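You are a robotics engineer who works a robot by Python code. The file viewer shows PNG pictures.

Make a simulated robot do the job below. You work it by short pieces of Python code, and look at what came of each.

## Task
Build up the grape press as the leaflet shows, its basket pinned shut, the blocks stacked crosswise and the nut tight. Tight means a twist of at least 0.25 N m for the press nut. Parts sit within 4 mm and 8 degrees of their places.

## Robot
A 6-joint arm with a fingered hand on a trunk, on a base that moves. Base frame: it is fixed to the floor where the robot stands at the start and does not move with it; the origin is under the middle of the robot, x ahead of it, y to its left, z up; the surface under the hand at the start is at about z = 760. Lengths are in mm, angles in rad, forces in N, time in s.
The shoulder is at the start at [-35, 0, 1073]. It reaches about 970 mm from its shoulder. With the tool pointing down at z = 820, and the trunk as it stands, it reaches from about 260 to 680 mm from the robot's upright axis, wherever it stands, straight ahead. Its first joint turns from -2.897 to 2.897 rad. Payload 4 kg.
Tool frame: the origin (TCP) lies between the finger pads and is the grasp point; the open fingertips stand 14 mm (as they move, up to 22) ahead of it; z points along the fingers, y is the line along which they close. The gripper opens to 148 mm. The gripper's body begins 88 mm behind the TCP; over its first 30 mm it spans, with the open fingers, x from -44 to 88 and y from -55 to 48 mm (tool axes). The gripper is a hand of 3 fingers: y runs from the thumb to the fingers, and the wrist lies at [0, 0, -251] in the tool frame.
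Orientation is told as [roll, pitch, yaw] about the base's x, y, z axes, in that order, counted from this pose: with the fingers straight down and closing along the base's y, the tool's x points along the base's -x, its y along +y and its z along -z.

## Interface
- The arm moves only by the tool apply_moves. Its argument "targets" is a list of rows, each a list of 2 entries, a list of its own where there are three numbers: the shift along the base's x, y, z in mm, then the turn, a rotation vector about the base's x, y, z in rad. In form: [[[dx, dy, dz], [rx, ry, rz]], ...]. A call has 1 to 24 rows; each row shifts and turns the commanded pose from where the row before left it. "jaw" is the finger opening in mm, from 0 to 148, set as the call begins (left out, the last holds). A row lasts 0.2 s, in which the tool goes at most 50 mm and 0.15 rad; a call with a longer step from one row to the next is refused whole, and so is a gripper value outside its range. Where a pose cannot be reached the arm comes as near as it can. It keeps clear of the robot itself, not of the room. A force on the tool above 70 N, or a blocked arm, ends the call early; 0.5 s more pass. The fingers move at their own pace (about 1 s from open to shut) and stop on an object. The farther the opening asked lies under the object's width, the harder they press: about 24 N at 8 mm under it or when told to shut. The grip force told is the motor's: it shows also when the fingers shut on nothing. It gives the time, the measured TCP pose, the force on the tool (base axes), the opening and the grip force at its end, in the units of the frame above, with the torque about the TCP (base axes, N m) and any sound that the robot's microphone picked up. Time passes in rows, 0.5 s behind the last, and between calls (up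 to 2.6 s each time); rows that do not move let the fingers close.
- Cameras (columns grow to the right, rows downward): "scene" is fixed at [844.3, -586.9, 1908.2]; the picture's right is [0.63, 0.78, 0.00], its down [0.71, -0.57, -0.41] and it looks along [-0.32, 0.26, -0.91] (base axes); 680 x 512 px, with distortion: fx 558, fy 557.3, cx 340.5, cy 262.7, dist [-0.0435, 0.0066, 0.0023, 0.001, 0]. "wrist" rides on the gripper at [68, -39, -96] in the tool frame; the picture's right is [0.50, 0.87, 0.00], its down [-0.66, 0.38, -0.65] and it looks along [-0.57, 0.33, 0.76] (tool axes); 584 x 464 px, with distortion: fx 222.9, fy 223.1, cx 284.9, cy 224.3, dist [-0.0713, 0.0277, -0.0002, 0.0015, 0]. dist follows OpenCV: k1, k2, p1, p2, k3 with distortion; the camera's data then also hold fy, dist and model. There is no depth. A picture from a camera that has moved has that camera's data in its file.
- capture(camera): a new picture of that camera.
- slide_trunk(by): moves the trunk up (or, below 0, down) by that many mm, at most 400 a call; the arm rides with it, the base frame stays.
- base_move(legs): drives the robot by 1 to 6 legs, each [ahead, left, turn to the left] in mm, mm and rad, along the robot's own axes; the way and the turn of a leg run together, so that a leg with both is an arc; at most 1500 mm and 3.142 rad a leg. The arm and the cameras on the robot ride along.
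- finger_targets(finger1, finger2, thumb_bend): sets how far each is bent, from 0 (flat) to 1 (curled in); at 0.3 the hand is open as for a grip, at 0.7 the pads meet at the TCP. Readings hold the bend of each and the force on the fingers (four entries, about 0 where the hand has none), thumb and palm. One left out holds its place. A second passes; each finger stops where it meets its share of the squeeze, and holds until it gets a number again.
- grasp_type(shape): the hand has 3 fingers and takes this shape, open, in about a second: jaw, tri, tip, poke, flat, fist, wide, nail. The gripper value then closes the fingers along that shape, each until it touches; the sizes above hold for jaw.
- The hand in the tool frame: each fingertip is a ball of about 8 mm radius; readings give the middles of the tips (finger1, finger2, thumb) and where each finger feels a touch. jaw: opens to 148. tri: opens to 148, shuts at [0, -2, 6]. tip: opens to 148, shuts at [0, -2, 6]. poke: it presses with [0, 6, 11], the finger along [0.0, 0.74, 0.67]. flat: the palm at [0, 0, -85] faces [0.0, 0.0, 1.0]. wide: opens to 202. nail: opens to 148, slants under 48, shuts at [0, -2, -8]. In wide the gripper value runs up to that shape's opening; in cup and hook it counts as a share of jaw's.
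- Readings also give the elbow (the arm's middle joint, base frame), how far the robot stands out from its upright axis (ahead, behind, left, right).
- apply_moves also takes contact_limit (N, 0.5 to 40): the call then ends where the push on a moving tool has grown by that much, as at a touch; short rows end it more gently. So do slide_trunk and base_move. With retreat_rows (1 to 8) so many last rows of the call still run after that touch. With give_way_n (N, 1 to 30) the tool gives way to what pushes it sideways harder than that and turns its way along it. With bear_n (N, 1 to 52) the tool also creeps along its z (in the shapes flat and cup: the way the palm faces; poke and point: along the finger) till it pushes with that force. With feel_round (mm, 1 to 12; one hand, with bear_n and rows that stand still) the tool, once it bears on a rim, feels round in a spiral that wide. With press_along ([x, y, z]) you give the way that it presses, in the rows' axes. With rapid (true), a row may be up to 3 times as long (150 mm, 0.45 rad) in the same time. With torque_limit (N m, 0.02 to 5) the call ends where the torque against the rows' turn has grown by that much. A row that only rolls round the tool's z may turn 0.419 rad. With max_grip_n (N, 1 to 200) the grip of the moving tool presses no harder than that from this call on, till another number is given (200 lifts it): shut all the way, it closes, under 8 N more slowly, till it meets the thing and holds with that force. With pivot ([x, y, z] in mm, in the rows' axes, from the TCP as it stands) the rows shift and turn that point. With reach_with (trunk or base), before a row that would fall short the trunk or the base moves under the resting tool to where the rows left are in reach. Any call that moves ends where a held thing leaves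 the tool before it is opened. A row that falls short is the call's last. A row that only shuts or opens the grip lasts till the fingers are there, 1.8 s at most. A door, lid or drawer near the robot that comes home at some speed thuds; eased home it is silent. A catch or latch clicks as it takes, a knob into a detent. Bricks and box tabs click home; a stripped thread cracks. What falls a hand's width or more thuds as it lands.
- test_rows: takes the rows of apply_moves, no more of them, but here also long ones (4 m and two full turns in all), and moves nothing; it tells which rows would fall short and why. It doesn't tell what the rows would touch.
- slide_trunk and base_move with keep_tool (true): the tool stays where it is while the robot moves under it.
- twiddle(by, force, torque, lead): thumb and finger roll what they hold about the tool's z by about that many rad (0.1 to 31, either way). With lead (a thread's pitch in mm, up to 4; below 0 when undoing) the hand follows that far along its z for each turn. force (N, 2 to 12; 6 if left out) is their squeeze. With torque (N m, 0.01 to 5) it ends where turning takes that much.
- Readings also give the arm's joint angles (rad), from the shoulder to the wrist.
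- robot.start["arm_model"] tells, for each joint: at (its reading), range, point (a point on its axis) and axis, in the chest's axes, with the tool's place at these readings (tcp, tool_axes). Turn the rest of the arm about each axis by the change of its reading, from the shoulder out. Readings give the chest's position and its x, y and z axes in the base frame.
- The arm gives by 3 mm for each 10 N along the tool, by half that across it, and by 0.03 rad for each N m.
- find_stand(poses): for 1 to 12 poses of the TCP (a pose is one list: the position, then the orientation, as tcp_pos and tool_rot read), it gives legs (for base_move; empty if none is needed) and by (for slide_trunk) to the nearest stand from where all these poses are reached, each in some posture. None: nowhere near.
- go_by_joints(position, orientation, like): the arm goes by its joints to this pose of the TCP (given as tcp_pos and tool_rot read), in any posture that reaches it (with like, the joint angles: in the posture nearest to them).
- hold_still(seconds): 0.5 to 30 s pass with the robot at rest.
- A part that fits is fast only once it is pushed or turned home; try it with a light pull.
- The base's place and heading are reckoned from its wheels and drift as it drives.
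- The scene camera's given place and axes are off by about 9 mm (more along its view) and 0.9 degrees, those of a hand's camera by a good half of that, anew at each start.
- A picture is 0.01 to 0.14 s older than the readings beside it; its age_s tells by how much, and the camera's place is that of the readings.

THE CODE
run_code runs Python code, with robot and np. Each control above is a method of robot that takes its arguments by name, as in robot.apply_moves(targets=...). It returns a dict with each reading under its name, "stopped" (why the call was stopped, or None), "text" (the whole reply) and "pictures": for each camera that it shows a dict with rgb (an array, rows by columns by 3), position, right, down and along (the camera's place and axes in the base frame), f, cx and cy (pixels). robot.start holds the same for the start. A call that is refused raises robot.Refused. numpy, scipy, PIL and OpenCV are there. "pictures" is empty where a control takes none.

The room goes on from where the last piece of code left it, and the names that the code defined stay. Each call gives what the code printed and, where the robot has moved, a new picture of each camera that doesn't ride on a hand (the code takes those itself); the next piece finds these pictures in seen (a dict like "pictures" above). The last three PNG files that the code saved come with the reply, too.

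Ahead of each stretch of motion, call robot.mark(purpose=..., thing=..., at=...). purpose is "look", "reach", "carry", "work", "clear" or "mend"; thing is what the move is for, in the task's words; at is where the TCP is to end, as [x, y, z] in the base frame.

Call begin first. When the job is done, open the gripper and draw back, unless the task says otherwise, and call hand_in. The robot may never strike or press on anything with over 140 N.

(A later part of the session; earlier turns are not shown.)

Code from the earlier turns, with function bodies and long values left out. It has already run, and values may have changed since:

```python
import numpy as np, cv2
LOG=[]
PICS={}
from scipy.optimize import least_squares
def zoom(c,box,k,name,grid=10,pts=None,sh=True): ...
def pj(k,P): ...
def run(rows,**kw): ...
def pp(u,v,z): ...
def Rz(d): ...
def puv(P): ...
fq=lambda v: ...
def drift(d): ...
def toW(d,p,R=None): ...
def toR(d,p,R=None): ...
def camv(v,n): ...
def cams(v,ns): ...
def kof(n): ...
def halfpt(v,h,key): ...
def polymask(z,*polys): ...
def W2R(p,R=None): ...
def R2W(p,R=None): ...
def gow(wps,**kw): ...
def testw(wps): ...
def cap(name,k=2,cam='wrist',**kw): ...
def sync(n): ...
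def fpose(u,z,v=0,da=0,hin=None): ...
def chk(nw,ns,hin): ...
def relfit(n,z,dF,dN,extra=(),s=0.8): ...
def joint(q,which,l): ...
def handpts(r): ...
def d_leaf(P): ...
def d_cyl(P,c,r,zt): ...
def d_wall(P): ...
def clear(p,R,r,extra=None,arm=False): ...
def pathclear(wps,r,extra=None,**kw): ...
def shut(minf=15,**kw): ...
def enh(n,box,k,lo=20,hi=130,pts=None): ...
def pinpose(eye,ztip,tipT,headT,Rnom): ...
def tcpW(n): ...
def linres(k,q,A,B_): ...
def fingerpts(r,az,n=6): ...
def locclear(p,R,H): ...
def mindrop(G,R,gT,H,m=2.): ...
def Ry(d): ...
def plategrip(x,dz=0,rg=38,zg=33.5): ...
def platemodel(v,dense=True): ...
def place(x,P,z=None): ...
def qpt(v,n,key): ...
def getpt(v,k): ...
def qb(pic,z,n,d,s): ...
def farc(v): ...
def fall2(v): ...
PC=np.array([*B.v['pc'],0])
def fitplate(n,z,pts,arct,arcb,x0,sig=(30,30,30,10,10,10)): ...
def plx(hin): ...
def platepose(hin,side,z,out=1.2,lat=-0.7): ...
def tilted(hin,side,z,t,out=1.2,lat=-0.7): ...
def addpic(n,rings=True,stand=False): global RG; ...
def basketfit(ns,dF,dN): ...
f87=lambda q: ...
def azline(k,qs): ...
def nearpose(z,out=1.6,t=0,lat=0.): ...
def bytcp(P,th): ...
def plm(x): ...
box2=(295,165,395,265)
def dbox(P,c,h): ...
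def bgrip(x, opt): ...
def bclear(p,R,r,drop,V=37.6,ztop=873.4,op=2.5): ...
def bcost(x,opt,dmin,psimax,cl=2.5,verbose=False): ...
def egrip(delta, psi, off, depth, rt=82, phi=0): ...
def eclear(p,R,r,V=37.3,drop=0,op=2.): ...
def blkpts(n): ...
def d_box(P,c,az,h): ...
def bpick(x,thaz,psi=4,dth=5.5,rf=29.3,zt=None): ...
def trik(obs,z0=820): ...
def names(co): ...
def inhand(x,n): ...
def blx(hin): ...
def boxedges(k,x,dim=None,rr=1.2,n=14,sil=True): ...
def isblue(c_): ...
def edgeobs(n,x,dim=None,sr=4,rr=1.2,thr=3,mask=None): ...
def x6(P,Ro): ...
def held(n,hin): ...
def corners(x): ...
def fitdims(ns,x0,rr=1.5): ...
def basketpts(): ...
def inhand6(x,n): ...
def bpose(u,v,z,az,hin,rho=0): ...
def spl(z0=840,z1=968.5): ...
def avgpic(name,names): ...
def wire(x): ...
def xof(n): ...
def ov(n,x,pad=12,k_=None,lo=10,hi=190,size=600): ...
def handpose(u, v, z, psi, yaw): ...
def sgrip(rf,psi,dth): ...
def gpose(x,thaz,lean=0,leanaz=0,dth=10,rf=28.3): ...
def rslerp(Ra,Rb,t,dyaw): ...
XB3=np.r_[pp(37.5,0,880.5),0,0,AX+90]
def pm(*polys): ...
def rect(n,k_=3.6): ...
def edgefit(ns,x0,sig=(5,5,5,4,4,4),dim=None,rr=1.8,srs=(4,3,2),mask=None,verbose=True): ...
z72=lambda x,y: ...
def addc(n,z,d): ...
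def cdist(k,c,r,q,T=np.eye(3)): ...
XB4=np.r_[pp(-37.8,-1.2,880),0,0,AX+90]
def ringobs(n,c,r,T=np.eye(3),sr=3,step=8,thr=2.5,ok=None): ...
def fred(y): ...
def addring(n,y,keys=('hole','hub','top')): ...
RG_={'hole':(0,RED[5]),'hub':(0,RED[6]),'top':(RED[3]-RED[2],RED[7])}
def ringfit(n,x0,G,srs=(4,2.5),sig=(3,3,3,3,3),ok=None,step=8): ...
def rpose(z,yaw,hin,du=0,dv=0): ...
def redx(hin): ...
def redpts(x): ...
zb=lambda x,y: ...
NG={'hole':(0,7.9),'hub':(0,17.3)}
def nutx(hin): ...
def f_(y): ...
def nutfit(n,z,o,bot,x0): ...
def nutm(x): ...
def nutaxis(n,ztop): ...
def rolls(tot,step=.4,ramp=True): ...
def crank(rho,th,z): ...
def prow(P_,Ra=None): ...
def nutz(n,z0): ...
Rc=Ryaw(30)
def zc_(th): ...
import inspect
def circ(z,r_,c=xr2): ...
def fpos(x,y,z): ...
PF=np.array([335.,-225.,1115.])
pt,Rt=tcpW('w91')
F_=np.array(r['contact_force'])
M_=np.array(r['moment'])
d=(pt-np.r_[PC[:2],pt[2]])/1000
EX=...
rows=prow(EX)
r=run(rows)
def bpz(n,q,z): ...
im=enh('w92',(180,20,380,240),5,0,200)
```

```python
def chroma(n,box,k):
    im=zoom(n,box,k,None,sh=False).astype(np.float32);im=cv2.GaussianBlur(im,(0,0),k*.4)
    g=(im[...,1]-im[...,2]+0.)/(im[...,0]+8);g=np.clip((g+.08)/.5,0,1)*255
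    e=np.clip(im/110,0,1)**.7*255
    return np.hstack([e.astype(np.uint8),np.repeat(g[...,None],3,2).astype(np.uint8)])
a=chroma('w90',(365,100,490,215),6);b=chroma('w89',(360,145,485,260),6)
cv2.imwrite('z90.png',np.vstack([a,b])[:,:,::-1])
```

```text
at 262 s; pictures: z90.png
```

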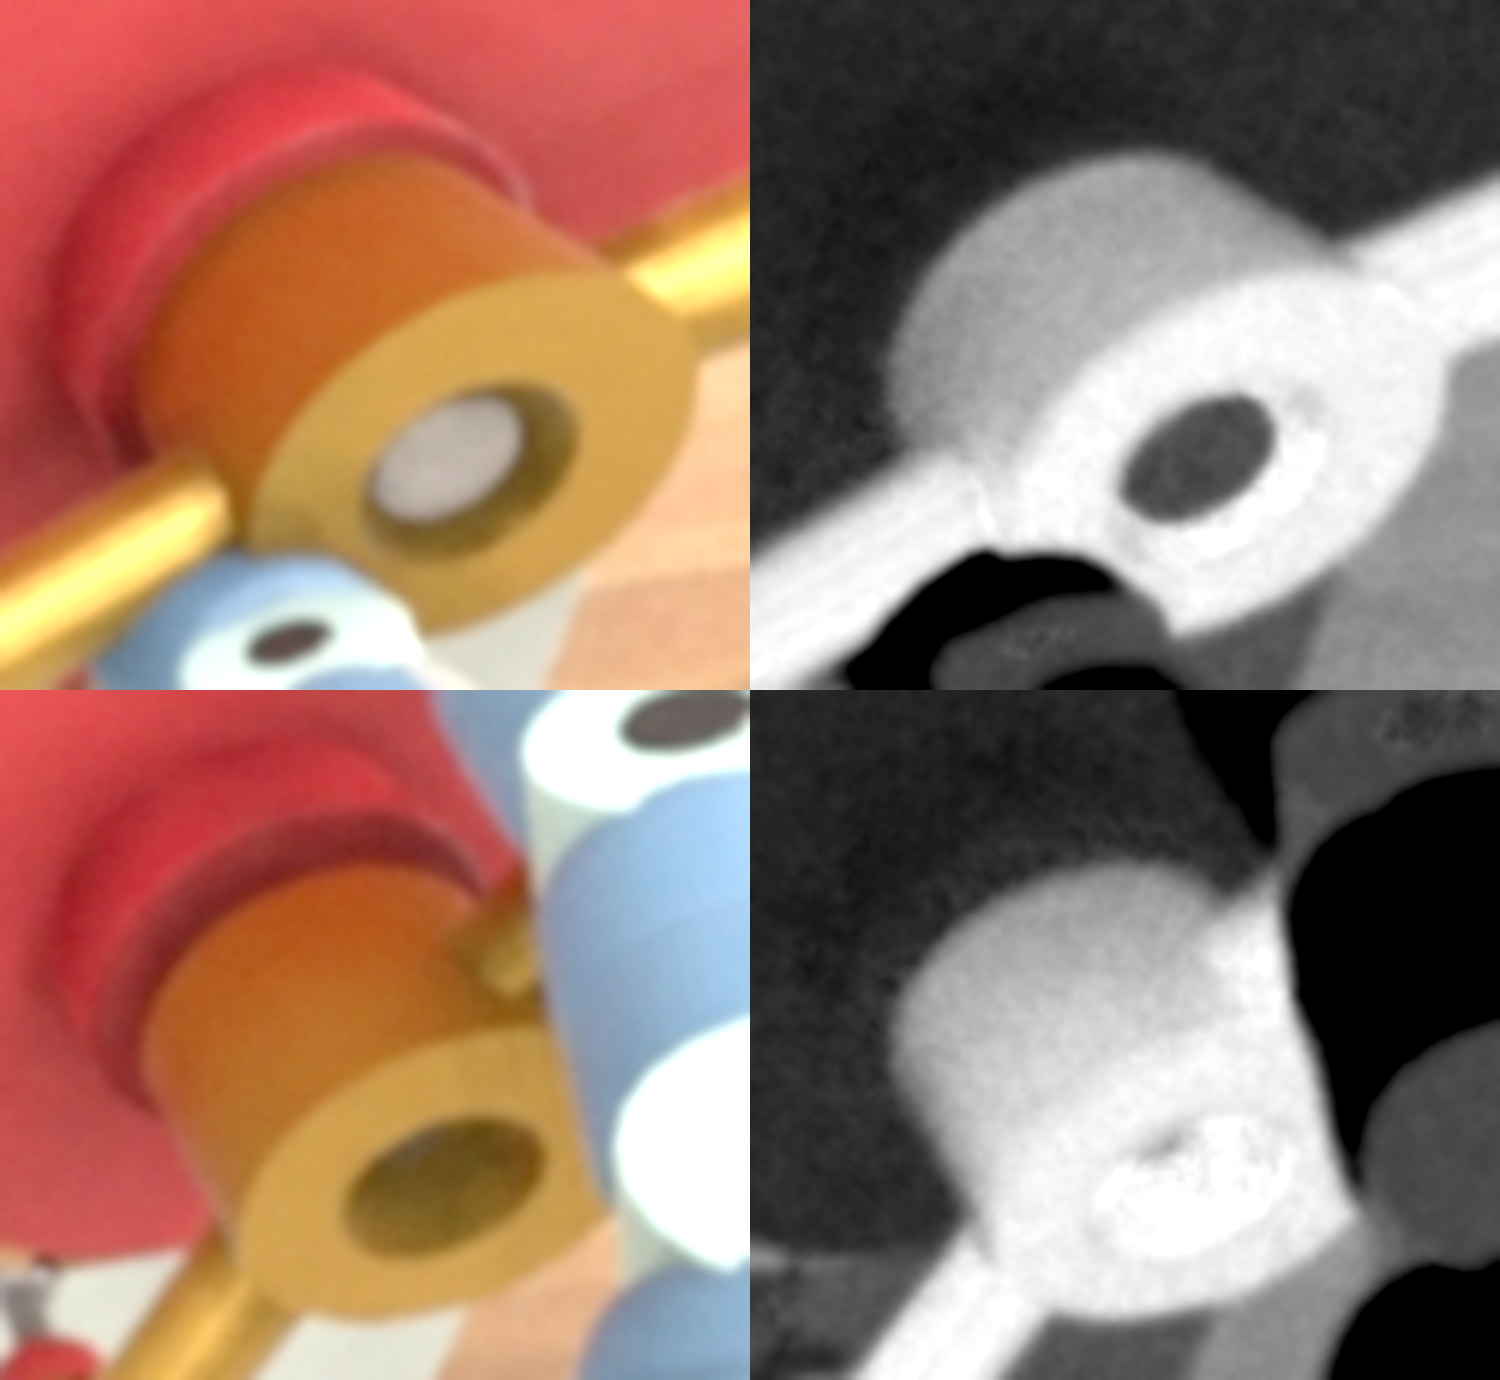

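```python
def zp(box,k,pts): return np.array([[box[0]+(x+.5)/k-.5,box[1]+(y+.5)/k-.5] for x,y in pts])
HAND={'w90':dict(box=(365,100,490,215),
   hubtop=[(104,410),(112,350),(150,280),(200,215),(260,165),(320,133),(380,119),(440,124),(490,152),(522,192)],
   nutbot=[(139,400),(140,355),(165,295),(210,235),(270,185),(330,160),(390,150),(440,162)]),
      'w89':dict(box=(360,145,485,260),
   hubtop=[(110,1060-690),(106,1010-690),(128,950-690),(180,888-690),(250,838-690),(320,812-690),(390,812-690),(445,835-690),(482,878-690)],
   nutbot=[(143,1070-690),(148,1015-690),(185,950-690),(245,897-690),(310,870-690),(375,862-690),(430,876-690)])}
for n,zt in (('w90',968.),('w89',979.)):
    k=kof(n);h=HAND[n]
    x,O=ringfit(n,np.r_[PC[0]+(1 if n=='w89' else 0),PC[1]-1.5,zt,0,0],NG,srs=(5,3,2),sig=(4,4,8,.3,.3),step=5)
    xd,Od=ringfit(n,np.r_[x[:2],x[2]-(27.7 if n=='w90' else 33.7),0,0],{'top':RG_['top']},srs=(5,3,2),sig=(3,3,6,.3,.3),step=5)
    res={}
    for key,r_ in (('hubtop',20.0),('nutbot',17.3)):
        Qp=zp(h['box'],6,h[key])
        s=least_squares(lambda y:[cdist(k,np.r_[x[:2],y[0]],r_,q) for q in Qp],[945.],diff_step=1e-4)
        s2=least_squares(lambda y:[cdist(k,np.r_[x[:2],y[0]],y[1],q) for q in Qp],[945.,r_],diff_step=1e-4)
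        print(n,key,'below nut top',(x[2]-s.x).round(2),np.abs(s.fun).mean().round(2),' free r:',(x[2]-s2.x[0]).round(2),s2.x[1].round(2),np.abs(s2.fun).mean().round(2))
    print(n,'nut top - red hub top (by disc)',x[2]-xd[2])
```

```text
w90 n 41 uvz [ -1.93   0.9  965.4 ] tilt [0.08 0.09] med 0.87
w90 n 37 uvz [ -0.19   0.44 940.21] tilt [ 0.21 -0.32] med 0.75
w90 hubtop below nut top [20.44] 0.82  free r: 21.11 19.57 0.64
w90 nutbot below nut top [20.39] 0.23  free r: 20.91 17.04 0.24
w90 nut top - red hub top (by disc) 25.188333766798223
w89 n 125 uvz [  0.72   0.02 978.78] tilt [-0.76  0.09] med 0.82
w89 n 45 uvz [  2.2   -0.03 944.27] tilt [ 0.62 -0.38] med 0.89
w89 hubtop below nut top [30.19] 0.82  free r: 31.43 19.23 0.36
w89 nutbot below nut top [25.78] 0.48  free r: 27.12 16.5 0.25
w89 nut top - red hub top (by disc) 34.51638281896521
at 262 s; pictures: none, as the robot has not moved
```

```python
for nm,x in (('XB3',XB3),('XB4',XB4)):
    print(nm,puv(x[:3]).round(2),x[3:].round(2))
print([n for n in PICS if n[0]=='s'][-14:])
ims=[]
for nm,x in (('XB3',XB3),('XB4',XB4)):
    y=np.array(x,float).copy();y[:3]+=pp(-.7,-1.0,0)-pp(0,0,0)
    ims.append(ov('w92',y))
cv2.imwrite('z92.png',np.hstack(ims)[:,:,::-1])
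bx=(275,155,410,295)
sn=[n for n in PICS if n[0]=='s']
ims=[enh(n,bx,4,0,220) for n in (sn[-5],sn[-4],sn[-3],sn[-1])]
print(sn[-5],sn[-4],sn[-3],sn[-1])
cv2.imwrite('z93.png',np.vstack([np.hstack(ims[:2]),np.hstack(ims[2:])])[:,:,::-1])
```

```text
XB3 [ 37.5   0.  880.5] [ 0.   0.  66.6]
XB4 [-37.8  -1.2 880. ] [ 0.   0.  66.6]
['s70', 's72', 's73', 's76', 's77', 's78', 's79', 's80', 's83', 's84', 's86', 's87', 's88', 's92']
s84 s86 s87 s92
at 262 s; pictures: z92.png, z93.png
```

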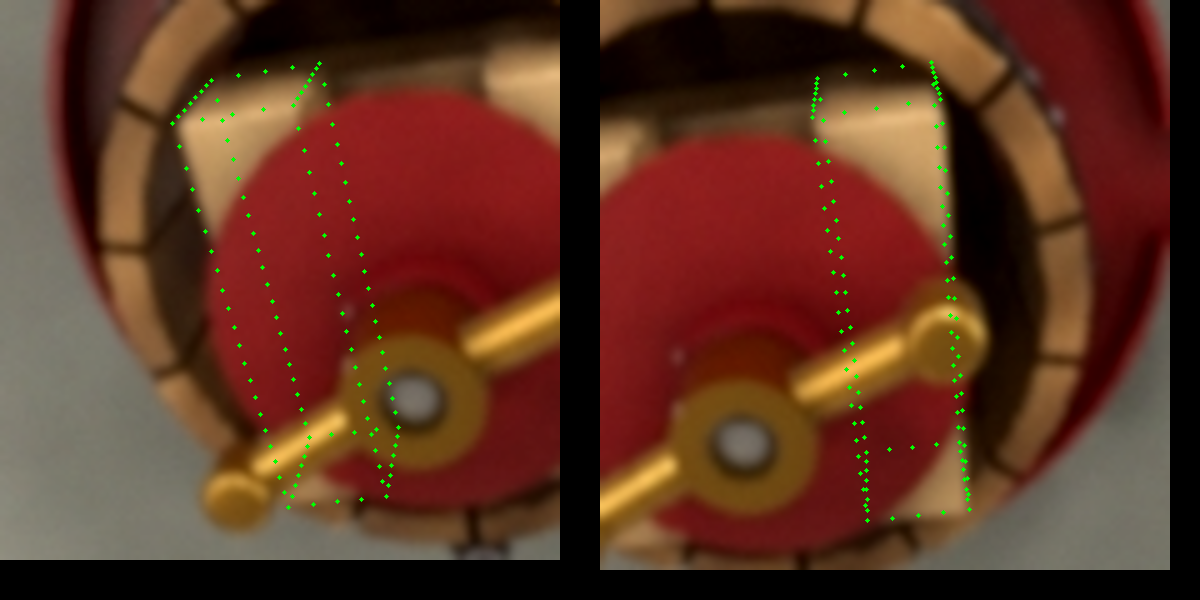

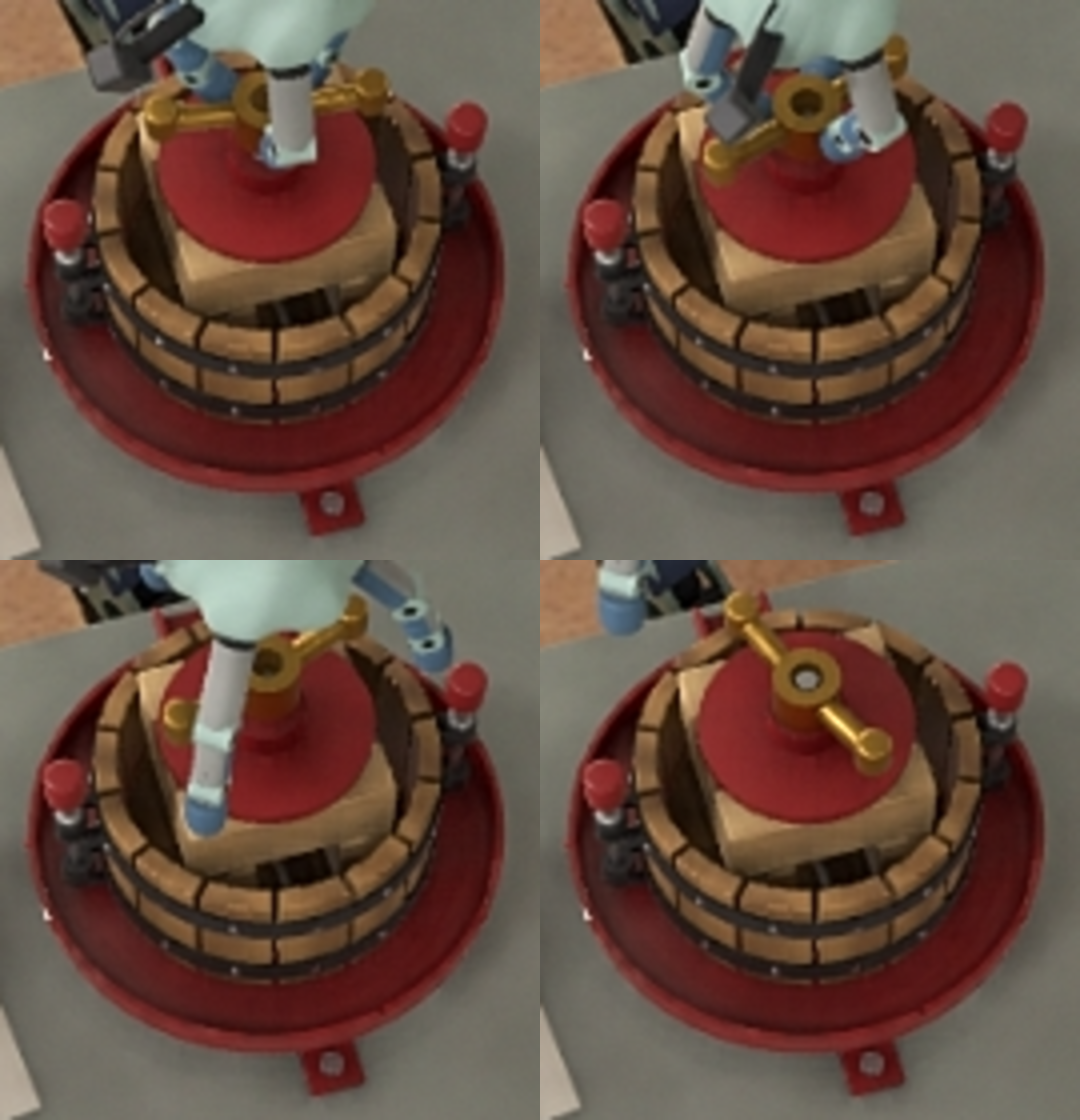

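```python
print([(q['time'],list(q['pictures'])) for q in LOG[-4:]])
try:
    A=[q['pictures']['scene']['rgb'] for q in LOG[-3:]]
    bx=(312,155,372,215)
    ims=[cv2.resize(a[bx[1]:bx[3],bx[0]:bx[2]],None,fx=8,fy=8,interpolation=cv2.INTER_CUBIC) for a in A]
    cv2.imwrite('z93.png',np.hstack(ims)[:,:,::-1])
    def gold(a,b):
        c=a[b[1]:b[3],b[0]:b[2]].astype(float);w=np.clip(c[...,1]-c[...,2]-35,0,None)*(c[...,1]>.55*c[...,0]);Y,X=np.mgrid[b[1]:b[3],b[0]:b[2]];return (w*X).sum()/w.sum(),(w*Y).sum()/w.sum(),w.sum()
    for a in A: print(np.round(gold(a,(320,161,332,172)),2),np.round(gold(a,(352,196,365,209)),2))
except Exception as e: print('ERR',e)
```

```text
[(253.5, []), (258.8, []), (260.3, []), (262.4, [])]
ERR 'scene'
at 262 s; pictures: none, as the robot has not moved
```

Request:
hand_in()

```text
Handed in.
```

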